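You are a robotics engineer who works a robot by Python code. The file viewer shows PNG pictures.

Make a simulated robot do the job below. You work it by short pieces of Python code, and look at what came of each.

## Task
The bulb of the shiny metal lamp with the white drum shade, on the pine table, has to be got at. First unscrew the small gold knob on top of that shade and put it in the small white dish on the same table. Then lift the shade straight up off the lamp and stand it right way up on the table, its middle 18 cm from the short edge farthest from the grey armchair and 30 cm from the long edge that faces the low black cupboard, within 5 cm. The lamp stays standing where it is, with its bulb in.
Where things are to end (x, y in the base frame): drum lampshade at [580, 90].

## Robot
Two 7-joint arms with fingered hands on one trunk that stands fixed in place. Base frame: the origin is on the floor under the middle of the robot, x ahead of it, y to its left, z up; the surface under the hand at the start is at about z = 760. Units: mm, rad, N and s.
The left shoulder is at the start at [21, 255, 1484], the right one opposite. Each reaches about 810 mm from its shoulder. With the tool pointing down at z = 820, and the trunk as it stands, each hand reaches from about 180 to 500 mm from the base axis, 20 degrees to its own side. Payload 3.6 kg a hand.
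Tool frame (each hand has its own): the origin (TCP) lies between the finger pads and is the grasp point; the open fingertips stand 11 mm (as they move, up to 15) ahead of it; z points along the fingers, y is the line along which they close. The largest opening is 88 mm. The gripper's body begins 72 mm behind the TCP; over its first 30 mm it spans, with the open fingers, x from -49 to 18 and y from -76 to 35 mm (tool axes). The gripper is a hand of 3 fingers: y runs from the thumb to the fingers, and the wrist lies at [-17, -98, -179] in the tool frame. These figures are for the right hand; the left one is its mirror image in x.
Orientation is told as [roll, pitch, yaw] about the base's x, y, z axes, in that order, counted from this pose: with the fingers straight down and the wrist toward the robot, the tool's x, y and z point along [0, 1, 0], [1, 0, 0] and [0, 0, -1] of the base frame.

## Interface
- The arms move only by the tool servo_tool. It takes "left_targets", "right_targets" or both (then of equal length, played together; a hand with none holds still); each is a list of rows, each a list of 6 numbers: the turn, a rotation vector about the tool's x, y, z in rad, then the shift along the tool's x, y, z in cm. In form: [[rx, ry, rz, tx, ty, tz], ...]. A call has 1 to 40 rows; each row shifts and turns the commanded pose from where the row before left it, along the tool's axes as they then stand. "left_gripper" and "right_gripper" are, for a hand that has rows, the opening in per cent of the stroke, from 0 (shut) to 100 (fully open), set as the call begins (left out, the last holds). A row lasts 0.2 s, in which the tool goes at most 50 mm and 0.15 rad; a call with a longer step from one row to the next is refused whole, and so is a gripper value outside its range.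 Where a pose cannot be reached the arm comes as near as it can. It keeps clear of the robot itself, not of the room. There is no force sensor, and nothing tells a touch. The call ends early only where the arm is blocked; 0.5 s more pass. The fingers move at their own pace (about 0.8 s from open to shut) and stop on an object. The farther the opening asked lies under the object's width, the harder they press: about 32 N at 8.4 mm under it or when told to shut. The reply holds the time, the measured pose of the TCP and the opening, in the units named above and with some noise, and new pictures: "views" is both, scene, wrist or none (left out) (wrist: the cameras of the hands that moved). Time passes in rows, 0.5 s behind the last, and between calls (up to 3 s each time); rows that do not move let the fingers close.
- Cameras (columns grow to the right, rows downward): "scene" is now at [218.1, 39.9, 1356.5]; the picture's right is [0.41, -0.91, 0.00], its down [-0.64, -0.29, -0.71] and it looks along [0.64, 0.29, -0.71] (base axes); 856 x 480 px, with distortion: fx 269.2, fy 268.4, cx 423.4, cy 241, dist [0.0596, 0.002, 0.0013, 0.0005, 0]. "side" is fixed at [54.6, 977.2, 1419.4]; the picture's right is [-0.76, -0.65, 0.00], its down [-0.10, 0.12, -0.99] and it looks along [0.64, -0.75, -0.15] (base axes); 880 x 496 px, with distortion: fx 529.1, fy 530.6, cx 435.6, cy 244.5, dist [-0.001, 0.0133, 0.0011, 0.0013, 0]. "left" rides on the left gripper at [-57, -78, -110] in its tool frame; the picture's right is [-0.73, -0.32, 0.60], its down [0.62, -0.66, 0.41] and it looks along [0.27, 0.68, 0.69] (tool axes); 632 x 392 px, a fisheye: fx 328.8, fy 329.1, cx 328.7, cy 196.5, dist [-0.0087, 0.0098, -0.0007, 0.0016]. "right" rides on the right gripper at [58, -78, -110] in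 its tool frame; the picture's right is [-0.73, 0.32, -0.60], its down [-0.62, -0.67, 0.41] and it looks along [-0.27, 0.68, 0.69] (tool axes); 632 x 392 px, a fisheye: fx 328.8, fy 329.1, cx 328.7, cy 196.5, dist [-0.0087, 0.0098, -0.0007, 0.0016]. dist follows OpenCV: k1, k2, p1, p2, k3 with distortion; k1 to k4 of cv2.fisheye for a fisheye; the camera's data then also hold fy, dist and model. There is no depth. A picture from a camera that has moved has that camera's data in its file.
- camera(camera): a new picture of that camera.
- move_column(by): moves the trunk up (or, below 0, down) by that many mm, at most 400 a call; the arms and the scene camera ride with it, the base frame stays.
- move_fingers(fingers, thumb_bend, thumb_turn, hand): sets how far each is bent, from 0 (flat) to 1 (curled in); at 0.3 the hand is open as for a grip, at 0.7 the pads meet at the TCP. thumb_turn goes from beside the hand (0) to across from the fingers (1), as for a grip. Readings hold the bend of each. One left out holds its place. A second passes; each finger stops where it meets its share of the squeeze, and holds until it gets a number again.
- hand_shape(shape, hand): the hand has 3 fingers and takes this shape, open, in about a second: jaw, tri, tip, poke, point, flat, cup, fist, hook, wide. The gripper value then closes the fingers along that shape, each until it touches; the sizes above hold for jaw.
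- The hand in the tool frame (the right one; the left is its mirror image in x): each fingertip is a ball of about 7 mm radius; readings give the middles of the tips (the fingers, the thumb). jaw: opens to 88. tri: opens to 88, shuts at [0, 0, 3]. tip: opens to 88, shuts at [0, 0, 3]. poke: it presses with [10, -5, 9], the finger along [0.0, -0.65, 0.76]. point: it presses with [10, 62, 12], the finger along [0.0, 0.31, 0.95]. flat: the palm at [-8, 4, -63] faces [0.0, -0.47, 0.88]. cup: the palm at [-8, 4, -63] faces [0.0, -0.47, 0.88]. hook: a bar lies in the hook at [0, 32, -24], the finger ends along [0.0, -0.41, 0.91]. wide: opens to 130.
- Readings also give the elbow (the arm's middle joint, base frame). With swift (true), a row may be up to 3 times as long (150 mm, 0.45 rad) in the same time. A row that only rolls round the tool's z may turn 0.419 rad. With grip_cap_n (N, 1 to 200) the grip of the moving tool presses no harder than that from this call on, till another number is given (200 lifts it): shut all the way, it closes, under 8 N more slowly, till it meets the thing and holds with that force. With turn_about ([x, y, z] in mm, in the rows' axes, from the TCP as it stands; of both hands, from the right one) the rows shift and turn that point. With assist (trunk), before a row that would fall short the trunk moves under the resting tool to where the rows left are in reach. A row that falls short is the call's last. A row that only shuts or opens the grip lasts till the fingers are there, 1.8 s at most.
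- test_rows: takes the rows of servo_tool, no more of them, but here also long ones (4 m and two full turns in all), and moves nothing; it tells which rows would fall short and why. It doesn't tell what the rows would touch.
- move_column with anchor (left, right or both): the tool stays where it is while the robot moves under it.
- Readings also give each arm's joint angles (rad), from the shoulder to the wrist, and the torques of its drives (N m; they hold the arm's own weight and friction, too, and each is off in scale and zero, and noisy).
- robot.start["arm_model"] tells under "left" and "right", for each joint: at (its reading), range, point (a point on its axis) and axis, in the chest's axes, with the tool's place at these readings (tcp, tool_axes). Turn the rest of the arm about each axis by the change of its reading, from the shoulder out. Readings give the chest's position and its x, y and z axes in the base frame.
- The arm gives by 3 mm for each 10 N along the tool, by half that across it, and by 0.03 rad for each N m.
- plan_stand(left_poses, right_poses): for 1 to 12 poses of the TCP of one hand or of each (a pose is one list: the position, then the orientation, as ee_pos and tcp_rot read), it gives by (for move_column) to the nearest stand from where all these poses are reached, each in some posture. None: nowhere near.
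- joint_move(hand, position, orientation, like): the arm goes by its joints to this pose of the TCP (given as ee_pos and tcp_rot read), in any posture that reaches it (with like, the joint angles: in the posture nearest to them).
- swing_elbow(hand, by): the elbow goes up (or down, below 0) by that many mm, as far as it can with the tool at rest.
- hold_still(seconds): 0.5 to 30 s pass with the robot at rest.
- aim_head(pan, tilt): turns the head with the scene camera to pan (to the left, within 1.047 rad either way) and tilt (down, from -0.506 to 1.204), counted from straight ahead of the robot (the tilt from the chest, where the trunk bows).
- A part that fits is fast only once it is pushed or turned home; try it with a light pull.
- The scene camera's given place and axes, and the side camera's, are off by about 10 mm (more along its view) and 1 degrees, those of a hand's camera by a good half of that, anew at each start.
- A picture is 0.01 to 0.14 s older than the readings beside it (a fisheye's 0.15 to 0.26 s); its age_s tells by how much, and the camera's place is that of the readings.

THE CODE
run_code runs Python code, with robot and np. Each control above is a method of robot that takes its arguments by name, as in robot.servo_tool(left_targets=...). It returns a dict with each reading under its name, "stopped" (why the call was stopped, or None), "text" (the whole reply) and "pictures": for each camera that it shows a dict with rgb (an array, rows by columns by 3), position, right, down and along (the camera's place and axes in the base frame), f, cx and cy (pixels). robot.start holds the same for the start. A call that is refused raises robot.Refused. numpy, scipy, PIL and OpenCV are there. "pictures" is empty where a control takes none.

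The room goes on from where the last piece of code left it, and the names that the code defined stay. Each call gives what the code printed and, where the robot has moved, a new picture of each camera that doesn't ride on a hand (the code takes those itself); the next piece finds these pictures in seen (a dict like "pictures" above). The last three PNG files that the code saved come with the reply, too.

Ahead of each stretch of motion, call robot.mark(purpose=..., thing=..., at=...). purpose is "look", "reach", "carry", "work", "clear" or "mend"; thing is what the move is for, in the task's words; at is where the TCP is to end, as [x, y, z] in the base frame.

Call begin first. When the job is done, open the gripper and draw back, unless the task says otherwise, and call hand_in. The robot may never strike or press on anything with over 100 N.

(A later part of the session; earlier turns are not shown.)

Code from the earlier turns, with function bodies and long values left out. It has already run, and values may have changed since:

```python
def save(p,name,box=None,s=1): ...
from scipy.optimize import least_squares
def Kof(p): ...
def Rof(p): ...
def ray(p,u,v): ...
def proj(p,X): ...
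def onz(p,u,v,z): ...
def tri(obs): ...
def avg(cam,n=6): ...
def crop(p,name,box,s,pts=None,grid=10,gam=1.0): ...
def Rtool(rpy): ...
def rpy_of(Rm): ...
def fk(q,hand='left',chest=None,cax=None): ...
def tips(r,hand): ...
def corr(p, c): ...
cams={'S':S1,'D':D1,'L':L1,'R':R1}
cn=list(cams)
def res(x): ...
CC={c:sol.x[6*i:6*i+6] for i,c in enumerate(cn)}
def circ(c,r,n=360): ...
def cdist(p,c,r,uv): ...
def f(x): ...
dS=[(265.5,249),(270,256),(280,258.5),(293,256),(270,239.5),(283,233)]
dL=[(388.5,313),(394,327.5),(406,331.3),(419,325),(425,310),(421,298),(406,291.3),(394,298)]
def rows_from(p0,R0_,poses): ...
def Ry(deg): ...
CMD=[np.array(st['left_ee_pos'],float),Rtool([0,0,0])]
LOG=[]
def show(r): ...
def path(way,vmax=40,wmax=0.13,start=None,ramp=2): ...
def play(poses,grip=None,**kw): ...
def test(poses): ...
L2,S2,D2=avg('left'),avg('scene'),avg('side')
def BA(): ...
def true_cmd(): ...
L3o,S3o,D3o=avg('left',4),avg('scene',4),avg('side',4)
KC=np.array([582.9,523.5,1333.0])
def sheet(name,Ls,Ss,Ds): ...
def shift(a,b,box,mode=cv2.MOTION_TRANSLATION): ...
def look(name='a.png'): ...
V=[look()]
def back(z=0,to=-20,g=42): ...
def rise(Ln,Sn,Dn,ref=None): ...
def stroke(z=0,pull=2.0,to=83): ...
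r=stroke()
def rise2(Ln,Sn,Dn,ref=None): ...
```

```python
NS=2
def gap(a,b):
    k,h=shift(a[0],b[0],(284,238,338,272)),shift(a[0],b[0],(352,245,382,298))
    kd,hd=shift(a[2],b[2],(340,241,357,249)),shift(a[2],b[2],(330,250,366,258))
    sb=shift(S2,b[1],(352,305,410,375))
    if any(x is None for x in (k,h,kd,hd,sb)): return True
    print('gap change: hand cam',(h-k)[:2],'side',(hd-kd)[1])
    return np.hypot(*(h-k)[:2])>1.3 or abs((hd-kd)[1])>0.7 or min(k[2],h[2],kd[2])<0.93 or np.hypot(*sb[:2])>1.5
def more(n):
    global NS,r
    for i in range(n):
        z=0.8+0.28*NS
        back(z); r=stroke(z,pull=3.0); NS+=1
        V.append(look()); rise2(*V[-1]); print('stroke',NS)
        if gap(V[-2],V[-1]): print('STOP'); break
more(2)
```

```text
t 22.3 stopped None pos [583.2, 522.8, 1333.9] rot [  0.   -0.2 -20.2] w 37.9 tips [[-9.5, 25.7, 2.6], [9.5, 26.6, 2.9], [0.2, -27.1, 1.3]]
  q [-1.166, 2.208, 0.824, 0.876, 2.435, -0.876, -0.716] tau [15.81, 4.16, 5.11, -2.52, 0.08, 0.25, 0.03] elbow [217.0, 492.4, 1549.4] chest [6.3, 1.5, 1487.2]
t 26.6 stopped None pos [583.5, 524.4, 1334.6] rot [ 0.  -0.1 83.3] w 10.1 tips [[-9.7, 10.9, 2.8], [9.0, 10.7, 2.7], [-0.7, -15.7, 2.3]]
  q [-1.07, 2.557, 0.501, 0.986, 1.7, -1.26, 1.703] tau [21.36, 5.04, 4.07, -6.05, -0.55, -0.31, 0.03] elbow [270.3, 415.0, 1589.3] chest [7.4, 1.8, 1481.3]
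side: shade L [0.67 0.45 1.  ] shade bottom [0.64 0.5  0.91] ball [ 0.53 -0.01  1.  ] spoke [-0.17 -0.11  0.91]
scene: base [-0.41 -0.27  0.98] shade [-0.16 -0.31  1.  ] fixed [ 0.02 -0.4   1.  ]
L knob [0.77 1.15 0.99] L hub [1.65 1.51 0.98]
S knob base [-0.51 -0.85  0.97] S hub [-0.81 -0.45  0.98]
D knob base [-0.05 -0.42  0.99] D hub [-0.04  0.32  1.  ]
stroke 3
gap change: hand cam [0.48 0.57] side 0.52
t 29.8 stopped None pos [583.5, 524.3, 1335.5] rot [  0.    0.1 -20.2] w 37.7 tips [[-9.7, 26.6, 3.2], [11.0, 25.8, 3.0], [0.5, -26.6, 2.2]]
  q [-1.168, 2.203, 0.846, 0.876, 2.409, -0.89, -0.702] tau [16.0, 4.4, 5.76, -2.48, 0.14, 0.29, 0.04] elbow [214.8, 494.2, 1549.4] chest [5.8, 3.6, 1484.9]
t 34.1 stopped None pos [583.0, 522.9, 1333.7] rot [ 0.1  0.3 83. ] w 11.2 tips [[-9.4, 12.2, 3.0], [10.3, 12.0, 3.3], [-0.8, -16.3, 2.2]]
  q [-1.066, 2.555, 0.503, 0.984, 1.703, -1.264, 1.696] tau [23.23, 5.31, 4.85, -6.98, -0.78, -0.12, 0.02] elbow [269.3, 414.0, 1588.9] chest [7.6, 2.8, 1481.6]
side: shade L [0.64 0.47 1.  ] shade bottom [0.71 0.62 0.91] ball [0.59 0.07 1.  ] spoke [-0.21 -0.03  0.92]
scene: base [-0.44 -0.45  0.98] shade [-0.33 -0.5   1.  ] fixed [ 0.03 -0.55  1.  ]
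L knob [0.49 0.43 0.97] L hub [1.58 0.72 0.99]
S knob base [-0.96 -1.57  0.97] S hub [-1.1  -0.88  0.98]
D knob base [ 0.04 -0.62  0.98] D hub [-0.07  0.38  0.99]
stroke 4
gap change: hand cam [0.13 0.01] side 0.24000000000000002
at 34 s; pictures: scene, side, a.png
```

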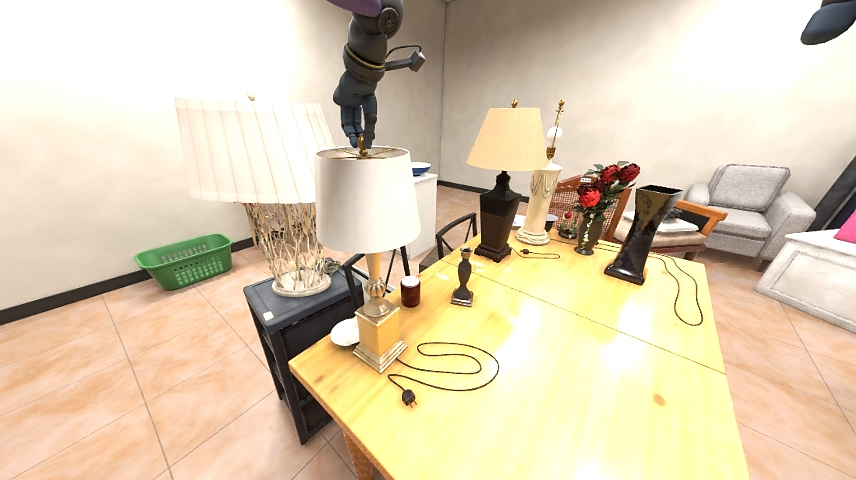

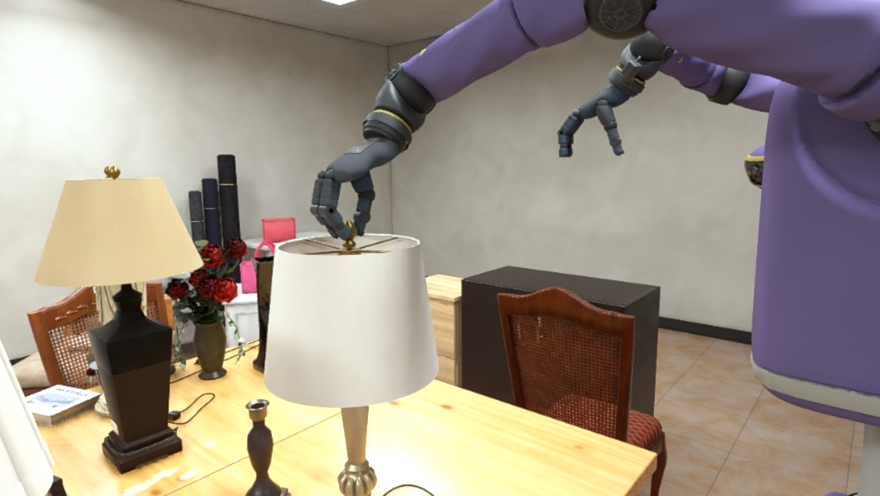

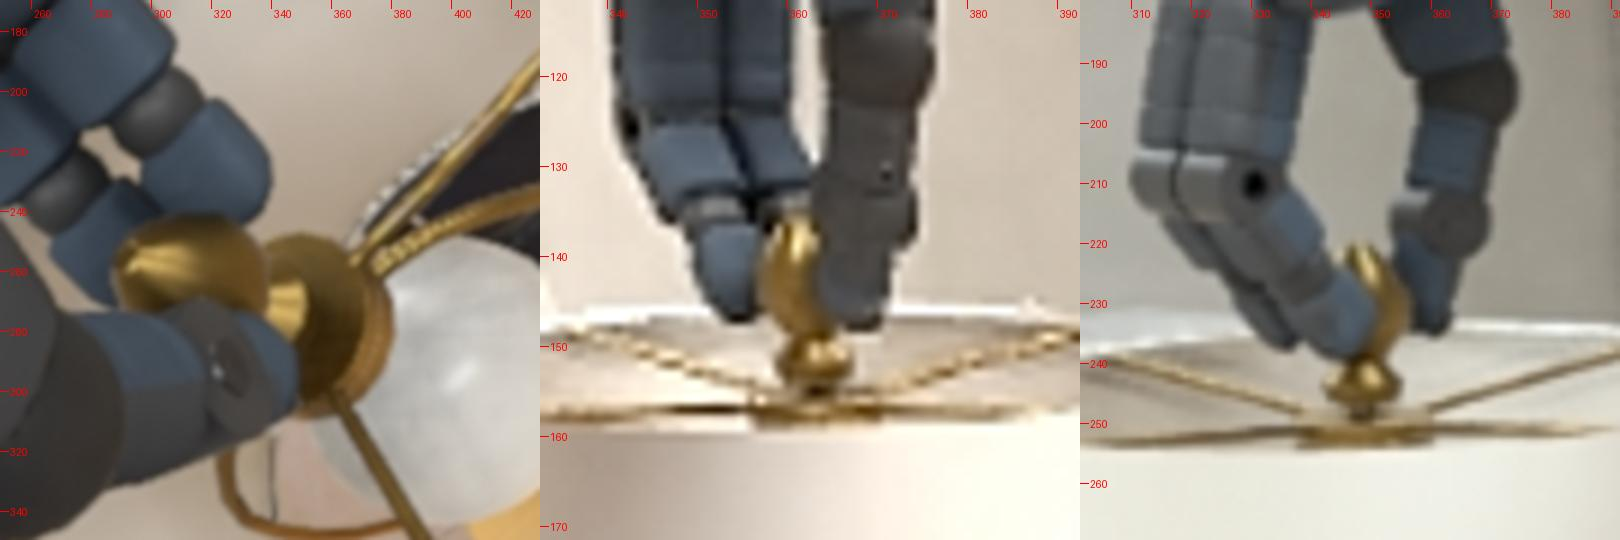

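```python
def more(n):
    global NS,r
    for i in range(n):
        z=0.6+0.28*NS
        back(z); r=stroke(z,pull=3.0); NS+=1
        V.append(look()); rise2(*V[-1]); print('stroke',NS)
        if gap(V[-2],V[-1]) or r['left_joint torques'][0]<20.3: print('STOP'); break
more(3)
```

```text
t 37.3 stopped None pos [583.2, 522.7, 1334.0] rot [  0.   -0.2 -20.1] w 37.9 tips [[-9.5, 25.5, 3.3], [9.8, 26.3, 3.4], [0.3, -27.4, 1.4]]
  q [-1.14, 2.213, 0.785, 0.881, 2.459, -0.874, -0.717] tau [15.94, 4.26, 5.31, -2.69, 0.08, 0.42, 0.04] elbow [215.1, 491.7, 1547.4] chest [6.4, 2.5, 1482.5]
t 41.5 stopped None pos [583.8, 524.9, 1334.4] rot [-0.2  0.2 83.3] w 11.0 tips [[-9.5, 12.4, 2.7], [9.8, 11.3, 3.1], [-1.3, -14.8, 1.1]]
  q [-1.065, 2.557, 0.497, 0.988, 1.703, -1.258, 1.703] tau [23.51, 5.01, 4.02, -6.46, -0.76, -0.24, 0.03] elbow [270.9, 414.0, 1586.4] chest [7.1, 2.5, 1481.8]
side: shade L [0.21 0.21 1.  ] shade bottom [0.29 0.68 0.91] ball [0.28 0.17 1.  ] spoke [-0.67  0.03  0.92]
scene: base [-0.49 -0.49  0.98] shade [-0.29 -0.59  1.  ] fixed [-0.01 -0.58  1.  ]
L knob [-0.31 -0.91  0.98] L hub [ 0.99 -0.05  0.99]
S knob base [-0.82 -1.67  0.95] S hub [-0.96 -1.14  0.98]
D knob base [-0.85 -0.7   0.98] D hub [-0.65  0.5   0.99]
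stroke 5
gap change: hand cam [0.24 0.64] side 0.26
t 44.7 stopped None pos [583.6, 523.2, 1334.7] rot [ -0.1  -0.2 -20.2] w 36.8 tips [[-10.2, 25.9, 2.6], [10.3, 26.0, 3.4], [0.4, -27.1, 1.7]]
  q [-1.145, 2.215, 0.791, 0.873, 2.459, -0.881, -0.721] tau [15.01, 4.36, 5.56, -3.36, 0.2, 0.29, -0.04] elbow [216.5, 492.1, 1550.8] chest [6.0, 2.0, 1482.8]
t 49.0 stopped None pos [583.2, 523.9, 1338.6] rot [ 0.   0.3 82.9] w 9.7 tips [[-10.5, 10.6, 3.6], [9.6, 11.9, 4.7], [-0.5, -16.8, 1.5]]
  q [-1.075, 2.552, 0.517, 0.977, 1.695, -1.264, 1.691] tau [17.99, 3.58, 2.97, -4.21, -0.44, 0.01, 0.01] elbow [270.4, 413.4, 1593.6] chest [5.0, 1.3, 1484.0]
side: shade L [0.1  0.13 1.  ] shade bottom [0.22 0.69 0.91] ball [0.22 0.22 1.  ] spoke [-0.89  0.    0.92]
scene: base [-0.31  0.36  0.98] shade [-0.34  0.3   1.  ] fixed [-0.16  0.26  1.  ]
L knob [1.08 1.09 0.99] L hub [ 4.25 -0.54  0.98]
S knob base [-0.25 -2.29  0.82] S hub [-0.93  1.06  0.97]
D knob base None D hub [-0.88  0.58  0.99]
stroke 6
STOP
at 49 s; pictures: scene, side, a.png
```

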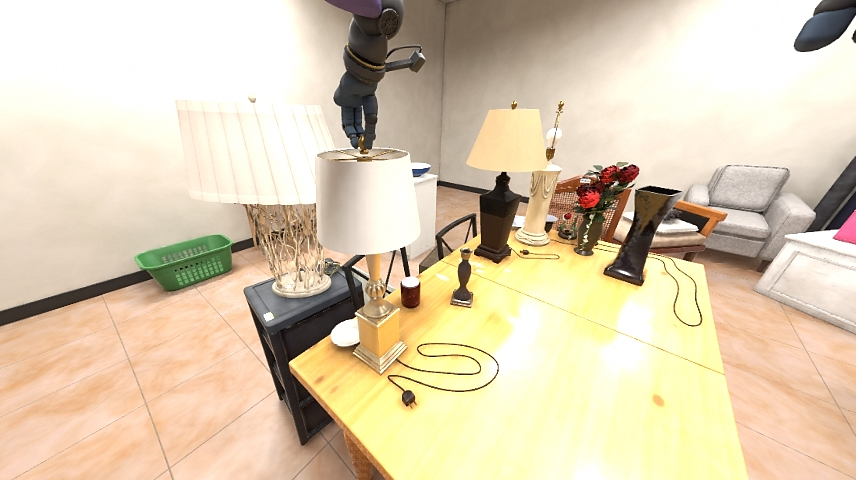

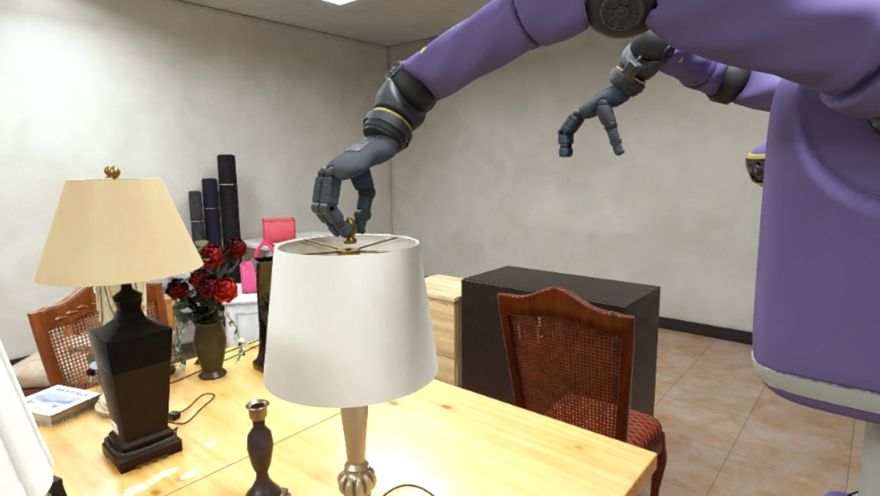

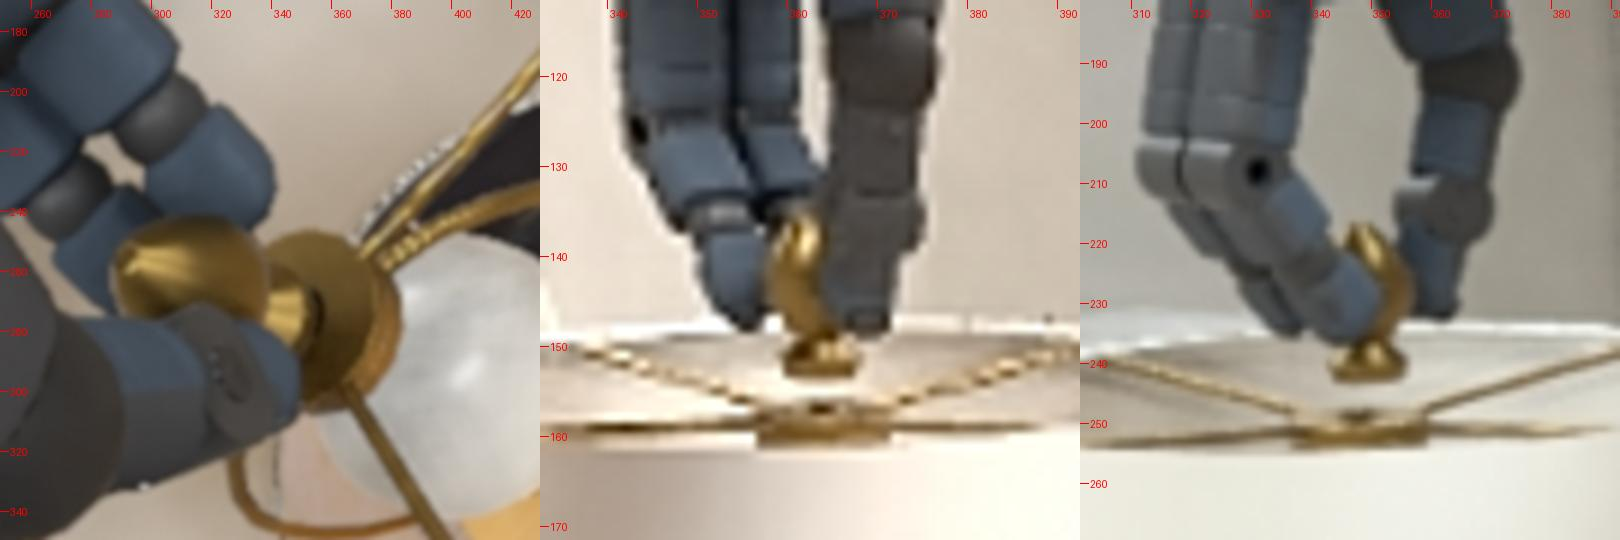

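```python
def RT(yaw,tilt=0,roll=0): return Rtool(np.radians([roll,-tilt,yaw]))
Sc,Dc,Lc,Rc_=[corr(cams[c],CC[c]) for c in cn]
s2=least_squares(lambda x:np.r_[cdist(Sc,x[:3],x[3],dS),cdist(Lc,x[:3],x[3],dL)],[560,645,780,50],diff_step=1e-3);print('dish',s2.x,s2.fun.round(1))
print('floor centre',[onz(Lc,407.5,311.5,z) for z in (760,765,770)])
print('cord',[onz(Sc,u,v,760).round() for u,v in [(436.5,250),(425,266),(400,274),(367,290)]])
for yaw,tilt in [(20,0),(20,10),(20,15),(15,15),(20,20),(15,20),(20,25)]:
    print(yaw,tilt,robot.plan_stand(left_poses=[[555,638,788,0,-np.radians(tilt),np.radians(yaw)],[555,638,830,0,-np.radians(tilt),np.radians(yaw)]])['text'])
for p in [[582,487,1308],[582,487,1500],[580,54,925]]:
    print(p,[robot.plan_stand(left_poses=[p+[0,0,np.radians(y)]])['text'] for y in (-30,-15,0,15)])
p0=CMD[0].copy()
way=[(p0+[0,0,30],Ry(80)),((490,558,1376),RT(55,4)),((405,598,1350),RT(28,12)),((385,606,1290),RT(20,15))]
ps=path(way,vmax=40,wmax=0.14); print(len(ps)); test(ps)
print('chair',tri([(Dc,499,294),(Sc,806,207)]),tri([(Dc,547,287),(Sc,856,250)]))
```

```text
dish [555.997 636.118 786.524  54.058] [0.1 0.5 0.1 0.7 0.7 0.1 0.5 0.3 0.  0.  0.1 0.3 0.2 0.1]
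floor centre [array([562.166, 641.503, 760.   ]), array([560.463, 639.926, 765.   ]), array([558.76 , 638.348, 770.   ])]
cord [array([740., 237., 760.]), array([668., 243., 760.]), array([613., 295., 760.]), array([530., 350., 760.])]
20 0 by: -500.0
20 10 by: -500.0
20 15 by: -500.0
15 15 by: -500.0
20 20 by: -400.0
15 20 by: -500.0
20 25 by: -400.0
[582, 487, 1308] ['by: 0.0', 'by: 0.0', 'by: 0.0', 'by: 0.0']
[582, 487, 1500] ['by: None', 'by: 100.0', 'by: 100.0', 'by: 100.0']
[580, 54, 925] ['by: -300.0', 'by: -300.0', 'by: -300.0', 'by: -600.0']
12
every row is in reach
left fingertips at the last pose, as now bent (base frame): [[400.0, 601.0, 1289.0], [393.0, 620.0, 1289.0], [371.0, 600.0, 1284.0]]
chair (array([1005.227, -488.426,  973.59 ]), [array([0.7, 1.6]), array([ 1.9, -2.7])]) (array([ 790.643, -427.524, 1034.769]), [array([2.3, 4. ]), array([ 5.1, -8.6])])
at 49 s; pictures: scene, side
```

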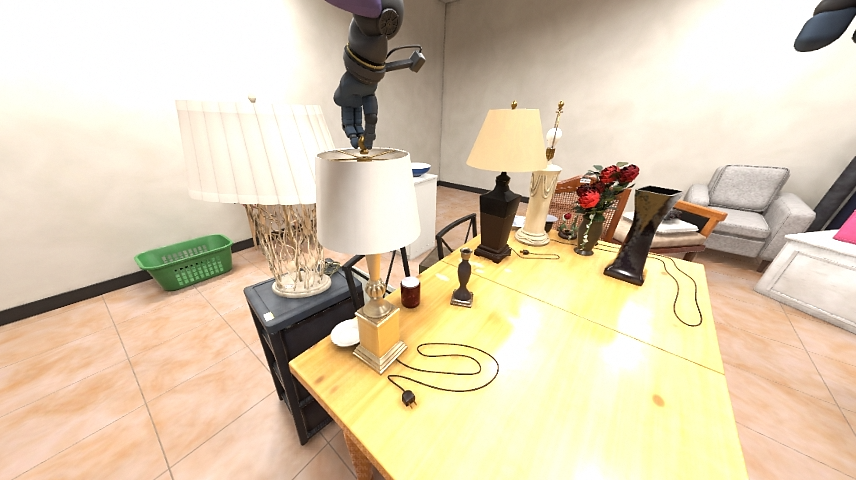

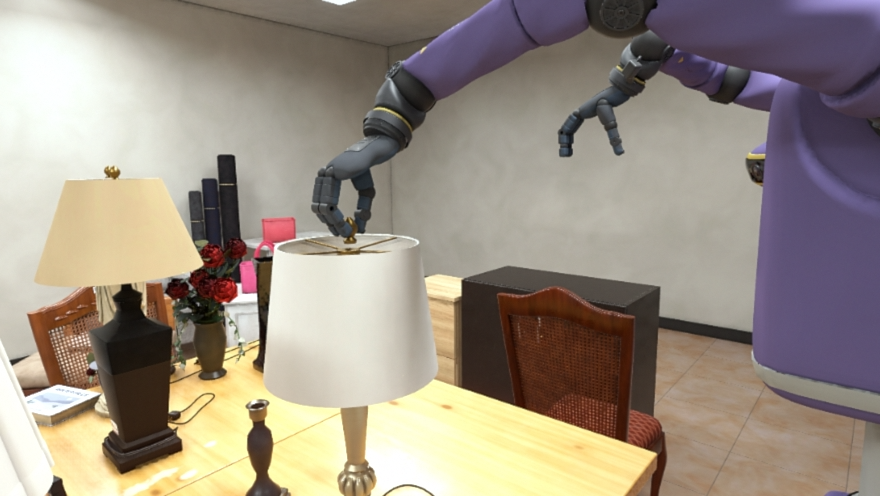

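```python
way=[(p0+[0,0,30],Ry(80)),((490,558,1378),RT(55,6)),((410,596,1358),RT(28,16)),((385,606,1325),RT(20,20))]
ps=path(way,vmax=40,wmax=0.14); test(ps)
robot.mark(purpose='carry',thing='small gold knob',at=[558,638,790])
r=play(ps)
if r['stopped'] is None and r['left_gripper_width']>6:
    r=robot.move_column(by=-400); LOG.append(r); show(r); print(r['text'])
    L4=avg('left',3); crop(L4,'a.png',(0,0,632,392),2,grid=50)
```

```text
every row is in reach
left fingertips at the last pose, as now bent (base frame): [[400.0, 601.0, 1325.0], [393.0, 620.0, 1325.0], [371.0, 601.0, 1317.0]]
t 51.8 stopped None pos [385.1, 605.8, 1323.1] rot [ -0.2 -19.9  19.8] w 8.2 tips [[-9.7, 10.0, 3.3], [10.1, 11.2, 3.5], [-0.3, -17.3, 1.9]]
  q [-0.33, 0.935, 0.829, 1.979, 0.88, -1.161, 0.227] tau [3.77, 10.48, 6.26, 2.94, -0.1, 0.9, 0.03] elbow [-16.2, 519.6, 1318.1] chest [4.8, 2.1, 1482.2]
t 57.2 stopped None pos [384.2, 605.9, 926.2] rot [ -0.3 -19.8  19.9] w 9.2 tips [[-9.7, 10.0, 3.3], [10.1, 11.2, 3.5], [0.3, -16.3, 1.9]]
  q [-0.218, 0.745, 1.1, 2.126, 0.977, -1.307, 0.059] tau [1.06, 9.39, 4.54, 3.05, -0.08, 0.96, 0.04] elbow [19.8, 485.4, 883.0] chest [79.0, 1.4, 1083.7]
time_s: 57.2
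left_ee_pos: [384.2, 605.9, 926.2]
left_tcp_rot: [-0.006, -0.346, 0.347]
left_gripper_width: 9.2
left_shape: jaw
left_bend: [0.67, 0.62, 1.0]
left_fingertips: [[-9.7, 10.0, 3.3], [10.1, 11.2, 3.5], [0.3, -16.3, 1.9]]
left_joint angles: [-0.218, 0.745, 1.1, 2.126, 0.977, -1.307, 0.059]
left_joint torques: [1.06, 9.39, 4.54, 3.05, -0.08, 0.96, 0.04]
left_elbow: [19.8, 485.4, 883.0]
right_ee_pos: [479.1, 20.1, 1037.8]
right_tcp_rot: [-0.003, 0.002, -0.005]
right_gripper_width: 87.6
right_shape: jaw
right_bend: [0.3, 0.3, 0.97]
right_fingertips: [[9.4, 51.0, 2.2], [-10.0, 51.0, 3.2], [0.2, -50.7, 1.0]]
right_joint angles: [2.108, 0.194, -1.457, 1.862, -1.848, 1.707, -1.504]
right_joint torques: [11.38, 0.84, 5.62, -2.14, -0.43, 0.02, 0.02]
right_elbow: [387.5, -285.5, 1189.9]
trunk travel left (down, up): [-225.0, 532.0]
chest position: [79.0, 1.4, 1083.7]
chest axes: [[0.9798, -0.0003, -0.2002], [0.0, 1.0, -0.0014], [0.2002, 0.0014, 0.9798]]
head pan, tilt: [0.681, 0.449]
at 57 s; pictures: scene, side, a.png
```

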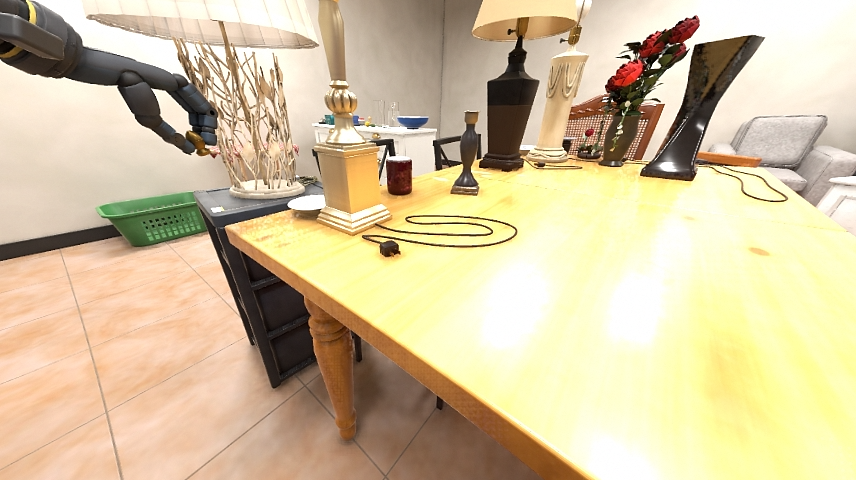

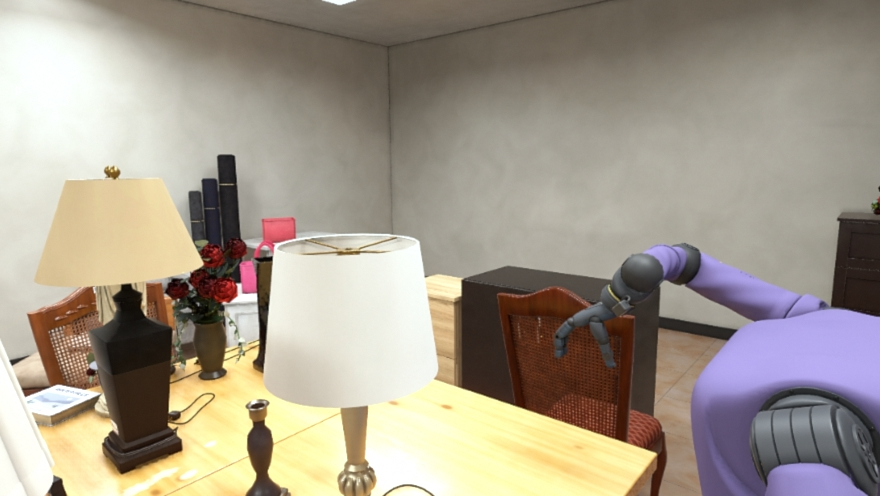

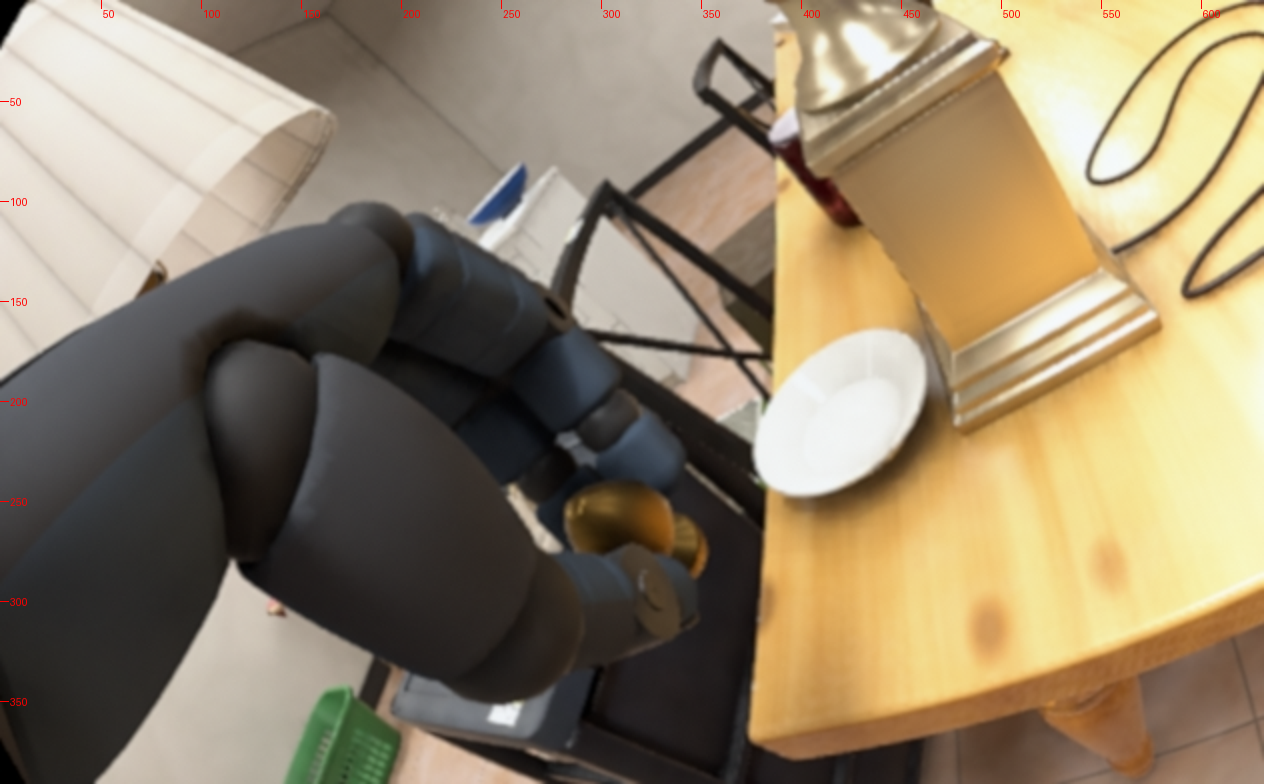

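```python
S4=avg('scene',4); L4c,S4c=corr(L4,CC['L']),corr(S4,CC['S'])
crop(L4,'a.png',(360,150,490,260),8,gam=2.5,pts=[proj(L4c,circ(s2.x[:3],s2.x[3],60))])
crop(S4,'b.png',(170,110,350,240),6,gam=1.5,pts=[proj(S4c,circ(s2.x[:3],s2.x[3],40)),proj(S4c,tips(r,'left'))])
CMD[0]=CMD[0]+[0,0,-400]
pc,Rcur=true_cmd()
```

```text
cmd [385.65  606.767 924.951] [  0.019 -19.961  19.711] tips [ -9.922  10.051   3.87   10.094   9.862   3.848  -0.151 -15.834   1.997] rms 0.2403081974732253
at 57 s; pictures: scene, side, a.png, b.png
```

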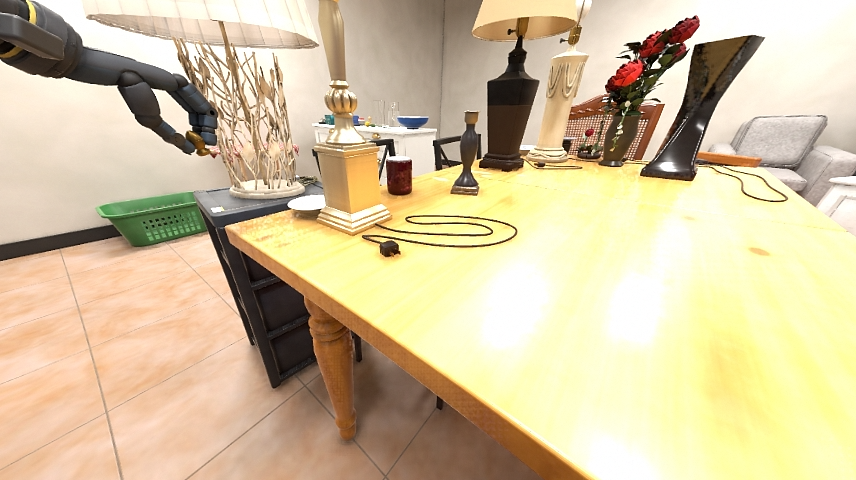

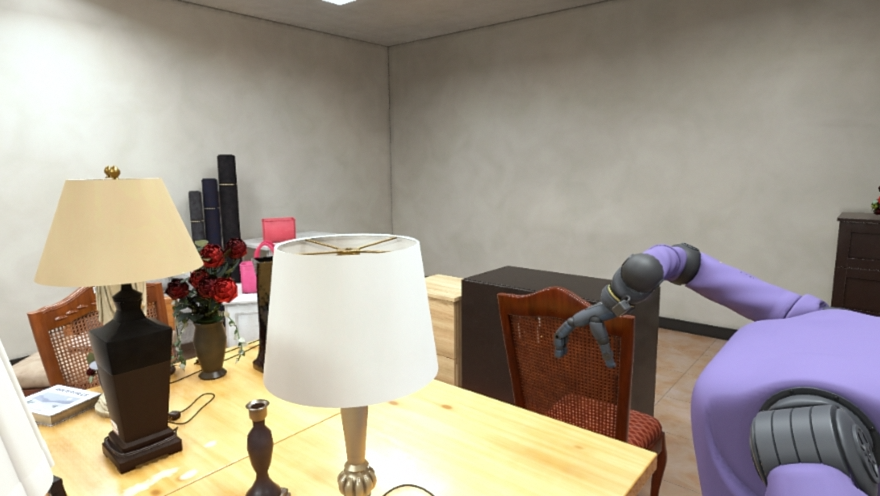

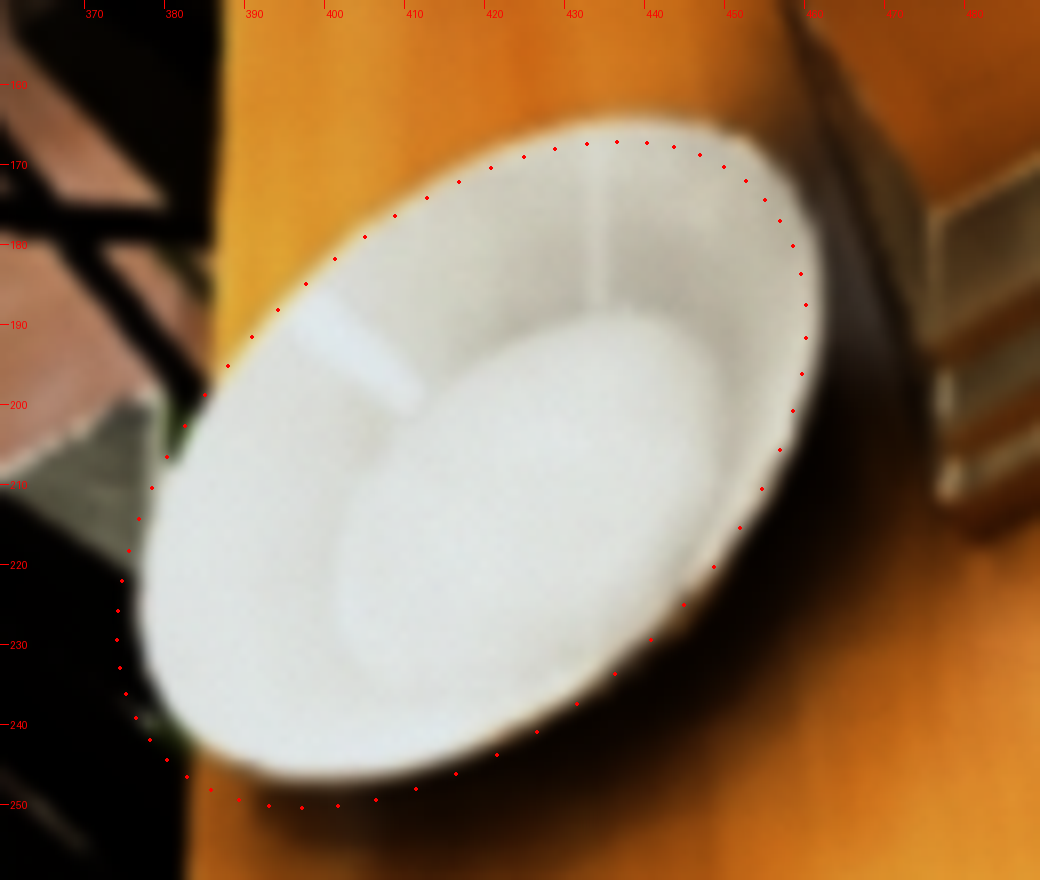

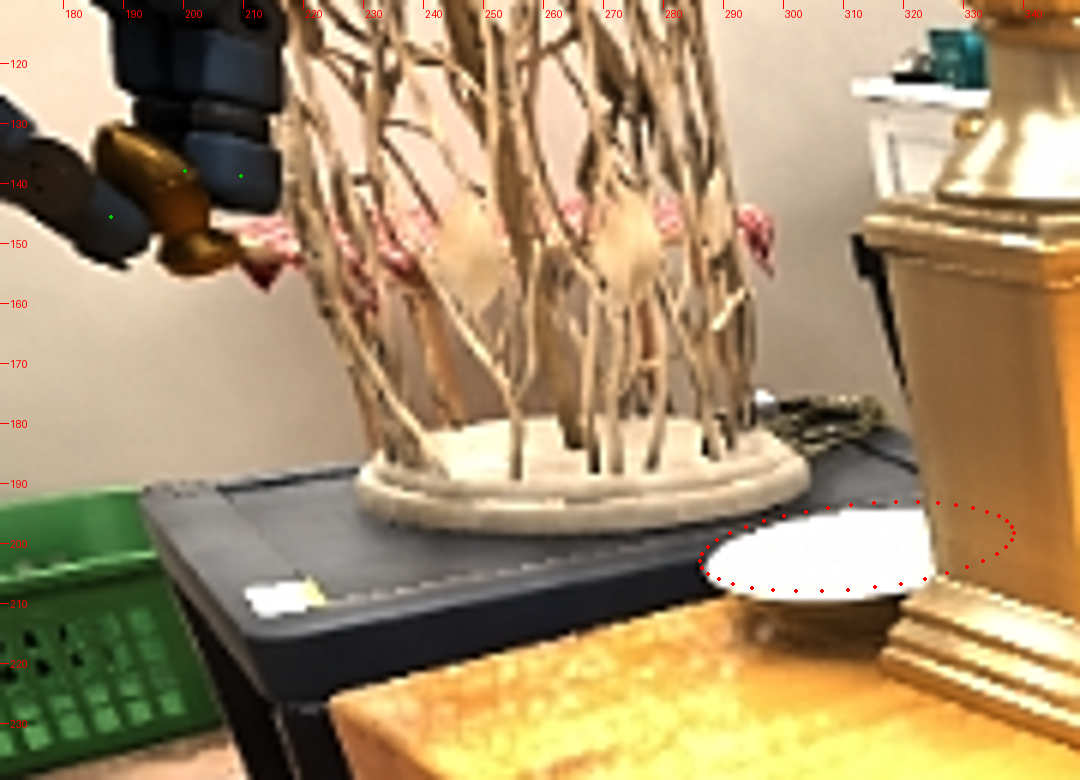

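```python
d4=[(438,163.8),(452,166.5),(461,180),(461.5,194),(455,210),(443,227),(425,240),(402,247),(385,243),(376.7,226),(381,206),(395,187),(418,169)]
s4=[(287,204),(292,208),(305,209.5),(318,208),(295,197.5),(315,194)]
fl=[(434,188.5),(420,194),(410,201.5),(402,220),(405,231),(448.8,200),(447,214)]
s3=least_squares(lambda x:np.r_[cdist(Sc,x[:3],x[3],dS),cdist(Lc,x[:3],x[3],dL),cdist(L4c,x[:3],x[3],d4),cdist(S4c,x[:3],x[3],s4),cdist(L4c,[x[0],x[1],x[4]],x[5],fl)],[560,636,784,54,765,30],diff_step=1e-3);print('dish',s3.x,s3.fun.round(1))
print('table z from corner, knots',tri([(L4c,375,368.5),(S4c,224.5,226.5),(Lc,415.8,374)]),tri([(L4c,494.5,313.5),(Lc,449.3,344.7),(Sc,266,291.3)]),tri([(L4c,554,282),(Lc,465.6,331.2),(Sc,284.6,295.5)]))
print('knob in hand: base',tri([(L4c,342,272),(S4c,203,152.5)]),'top',tri([(L4c,287,257),(S4c,187.5,131.5)]))
CMD[0],CMD[1]=pc,Rcur
DC=np.array([s3.x[0],s3.x[1],0])
for tilt in (0,5,10):
    ps=path([((500,632,870),RT(16,tilt+4)),(DC+[-2,0,825],RT(15,tilt)),(DC+[-2,0,786],RT(15,tilt))],vmax=35); test(ps)
```

```text
dish [557.988 632.85  787.16   54.218 772.195  30.61 ] [1.2 0.4 0.3 0.3 1.4 0.2 0.  1.6 1.2 0.5 0.7 1.6 1.1 0.6 0.5 0.6 0.8 0.5 0.8 0.2 0.3 0.5 0.6 0.6 0.2 0.2 0.7 1.  1.7 1.6 0.9 0.3 0.7 0.8 0.2 0.8 0.8 1.  0.1
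 0.9]
table z from corner, knots (array([400.044, 699.625, 756.277]), [array([-1.9,  2.2]), array([ 0.2, -0. ]), array([ 0.2, -0.9])]) (array([419.871, 580.098, 766.549]), [array([-2.5,  2.2]), array([ 0.8, -0.9]), array([-0.1, -0.2])]) (array([427.306, 528.042, 767.181]), [array([-1. ,  1.6]), array([ 0.3, -1. ]), array([-0.6,  0.1])])
knob in hand: base (array([385.846, 602.321, 909.515]), [array([1. , 4.3]), array([ 1., -1.])]) top (array([377.736, 605.333, 937.807]), [array([0.9, 3.1]), array([ 0.6, -0.7])])
every row is in reach
left fingertips at the last pose, as now bent (base frame): [[568.0, 626.0, 782.0], [563.0, 645.0, 782.0], [541.0, 629.0, 784.0]]
every row is in reach
left fingertips at the last pose, as now bent (base frame): [[568.0, 626.0, 783.0], [563.0, 645.0, 783.0], [541.0, 629.0, 783.0]]
every row is in reach
left fingertips at the last pose, as now bent (base frame): [[569.0, 626.0, 784.0], [564.0, 645.0, 784.0], [541.0, 629.0, 781.0]]
at 57 s; pictures: scene, side
```

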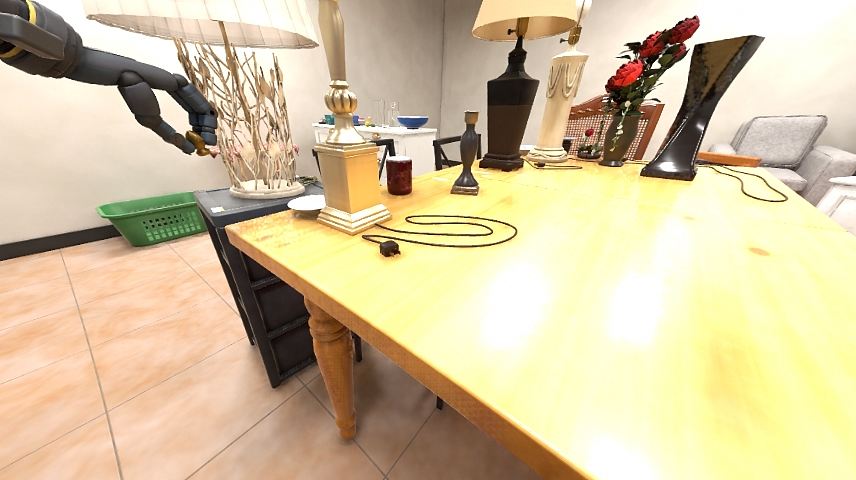

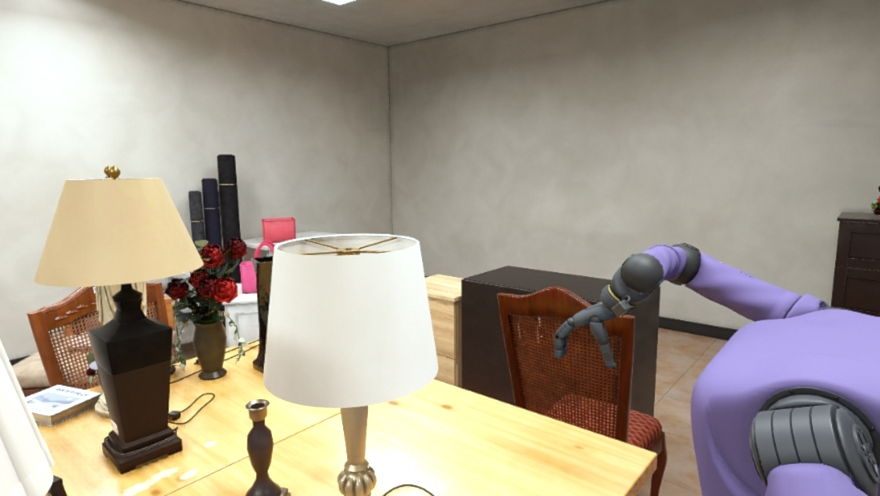

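```python
DC=np.array([556.,634.,0])
ps=path([((500,630,868),RT(12,10)),(DC+[0,0,812],RT(8,5))],vmax=35); test(ps)
robot.mark(purpose='carry',thing='small gold knob',at=[556,634,790])
r=play(ps)
L5,S5=avg('left',3),avg('scene',4); L5c,S5c=corr(L5,CC['L']),corr(S5,CC['S'])
crop(L5,'a.png',(220,130,520,392),4,gam=1.6,grid=20,pts=[proj(L5c,circ(s3.x[:3],s3.x[3],60)),proj(L5c,circ([*s3.x[:2],s3.x[4]],s3.x[5],40))])
crop(S5,'b.png',(230,110,380,240),7,gam=1.2,pts=[proj(S5c,circ(s3.x[:3],s3.x[3],40)),proj(S5c,tips(r,'left'))])
```

```text
every row is in reach
left fingertips at the last pose, as now bent (base frame): [[567.0, 626.0, 809.0], [565.0, 645.0, 809.0], [540.0, 632.0, 809.0]]
t 59.2 stopped None pos [555.2, 633.7, 810.9] rot [ 0.1 -5.   7.9] w 8.5 tips [[-9.7, 10.0, 3.3], [10.1, 11.2, 3.5], [0.3, -16.3, 1.9]]
  q [0.52, 1.068, 0.023, 1.258, 1.112, -1.021, -0.175] tau [9.02, 10.79, 6.29, 4.07, -0.03, 0.82, 0.01] elbow [172.4, 528.8, 945.7] chest [80.3, 1.5, 1084.1]
at 59 s; pictures: scene, side, a.png, b.png
```

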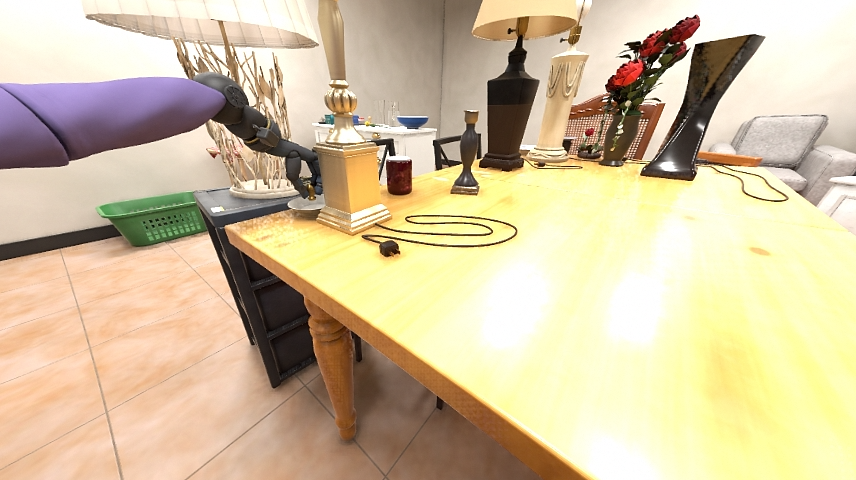

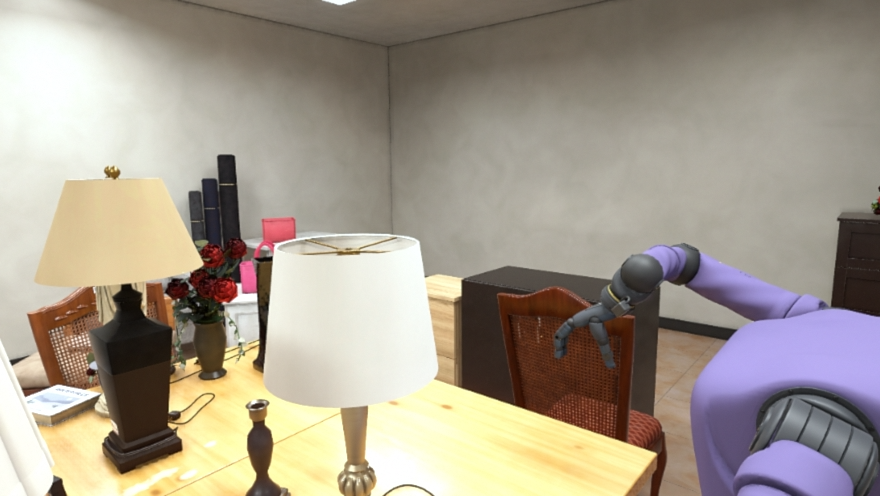

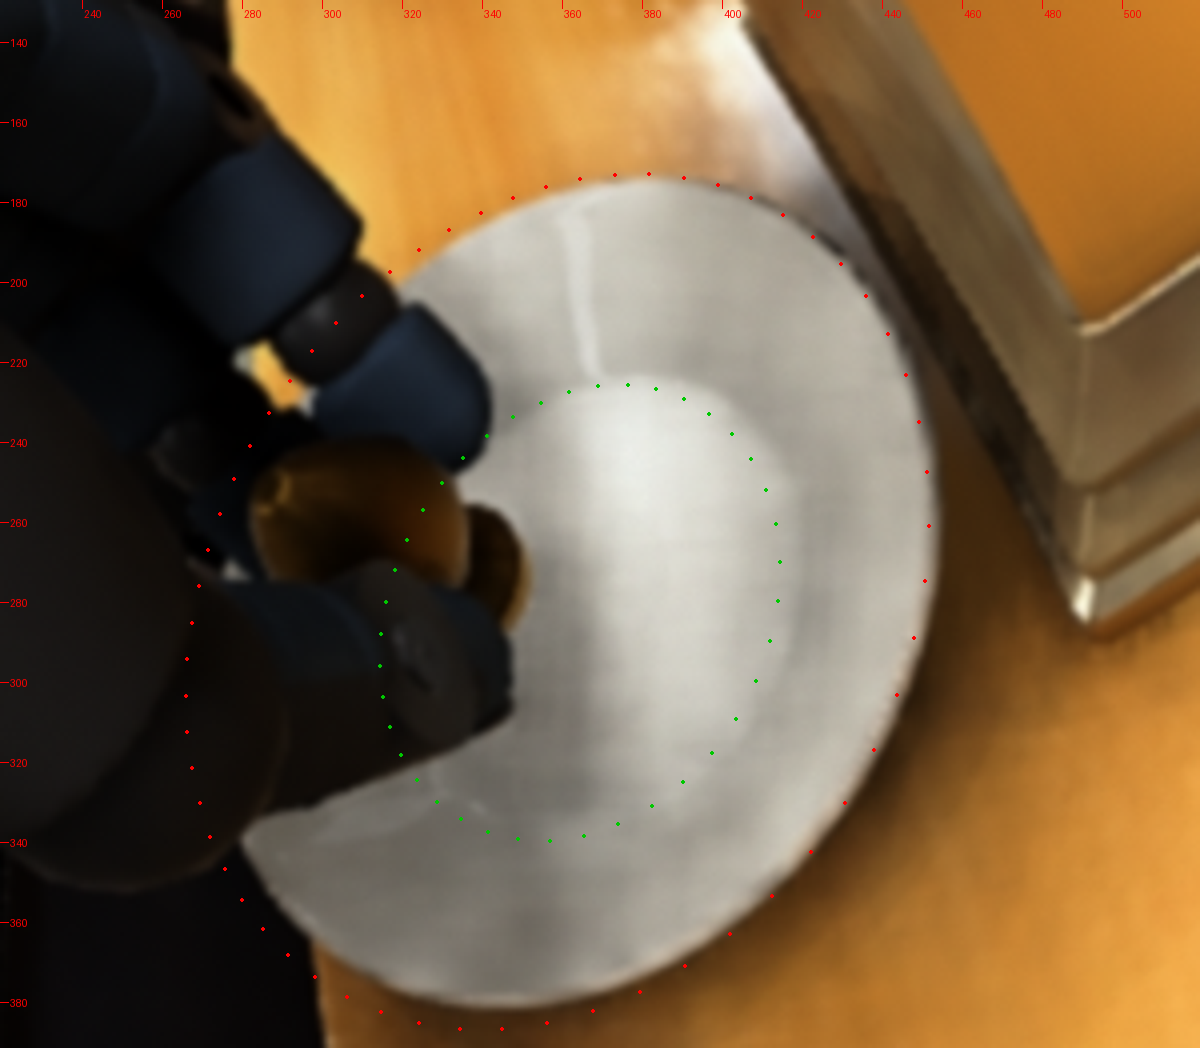

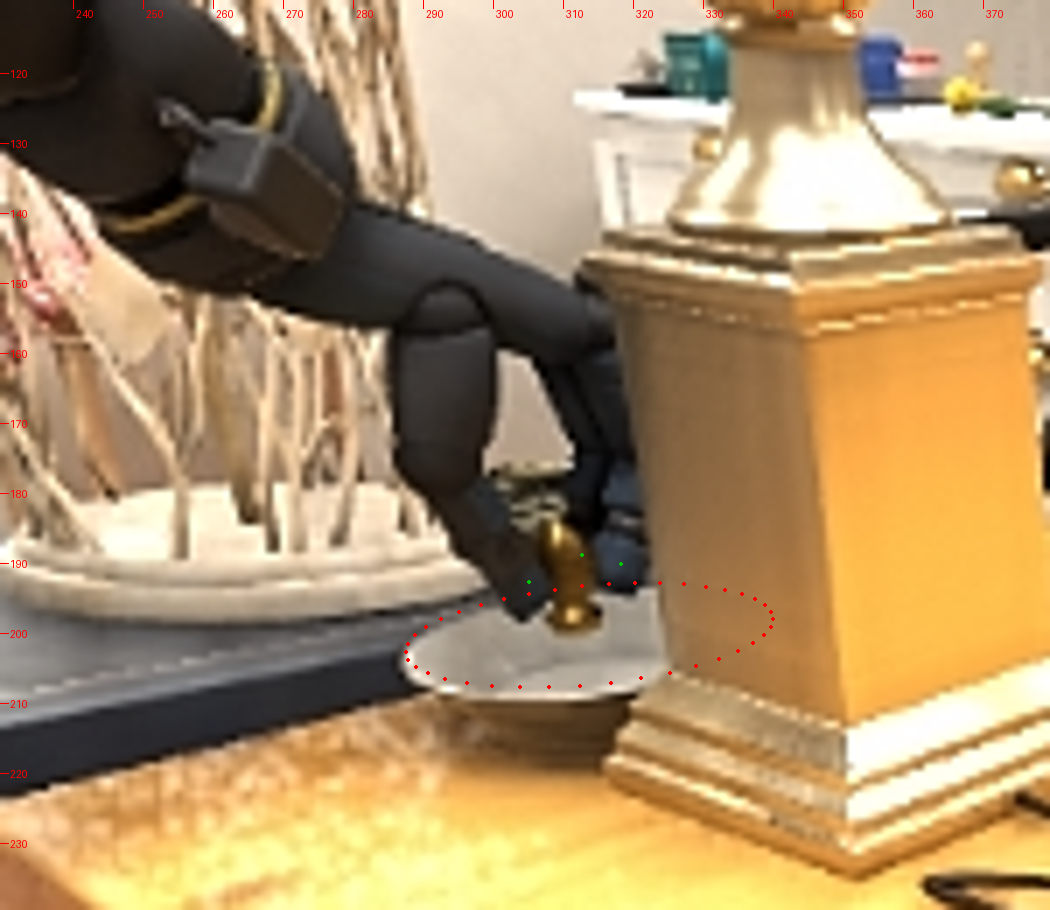

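```python
robot.mark(purpose='carry',thing='small gold knob',at=[557,634,788.5])
r=play(path([(DC+[1,0,788.5],RT(8,3))],vmax=8,ramp=1))
L6,S6=avg('left',3),avg('scene',4); L6c,S6c=corr(L6,CC['L']),corr(S6,CC['S'])
crop(L6,'a.png',(220,130,520,392),4,gam=1.0,grid=20)
crop(S6,'b.png',(260,150,360,240),10,gam=1.0,pts=[proj(S6c,tips(r,'left'))])
```

```text
t 60.8 stopped None pos [556.7, 634.2, 788.1] rot [ 0. -3.  8.] w 8.7 tips [[-9.7, 10.0, 3.3], [10.1, 11.2, 3.5], [-0.9, -17.1, 1.5]]
  q [0.559, 1.037, -0.019, 1.196, 1.096, -1.019, -0.208] tau [10.42, 10.46, 5.76, 3.75, 0.03, 0.63, -0.02] elbow [181.4, 523.6, 942.4] chest [80.2, 1.5, 1084.1]
at 61 s; pictures: scene, side, a.png, b.png
```

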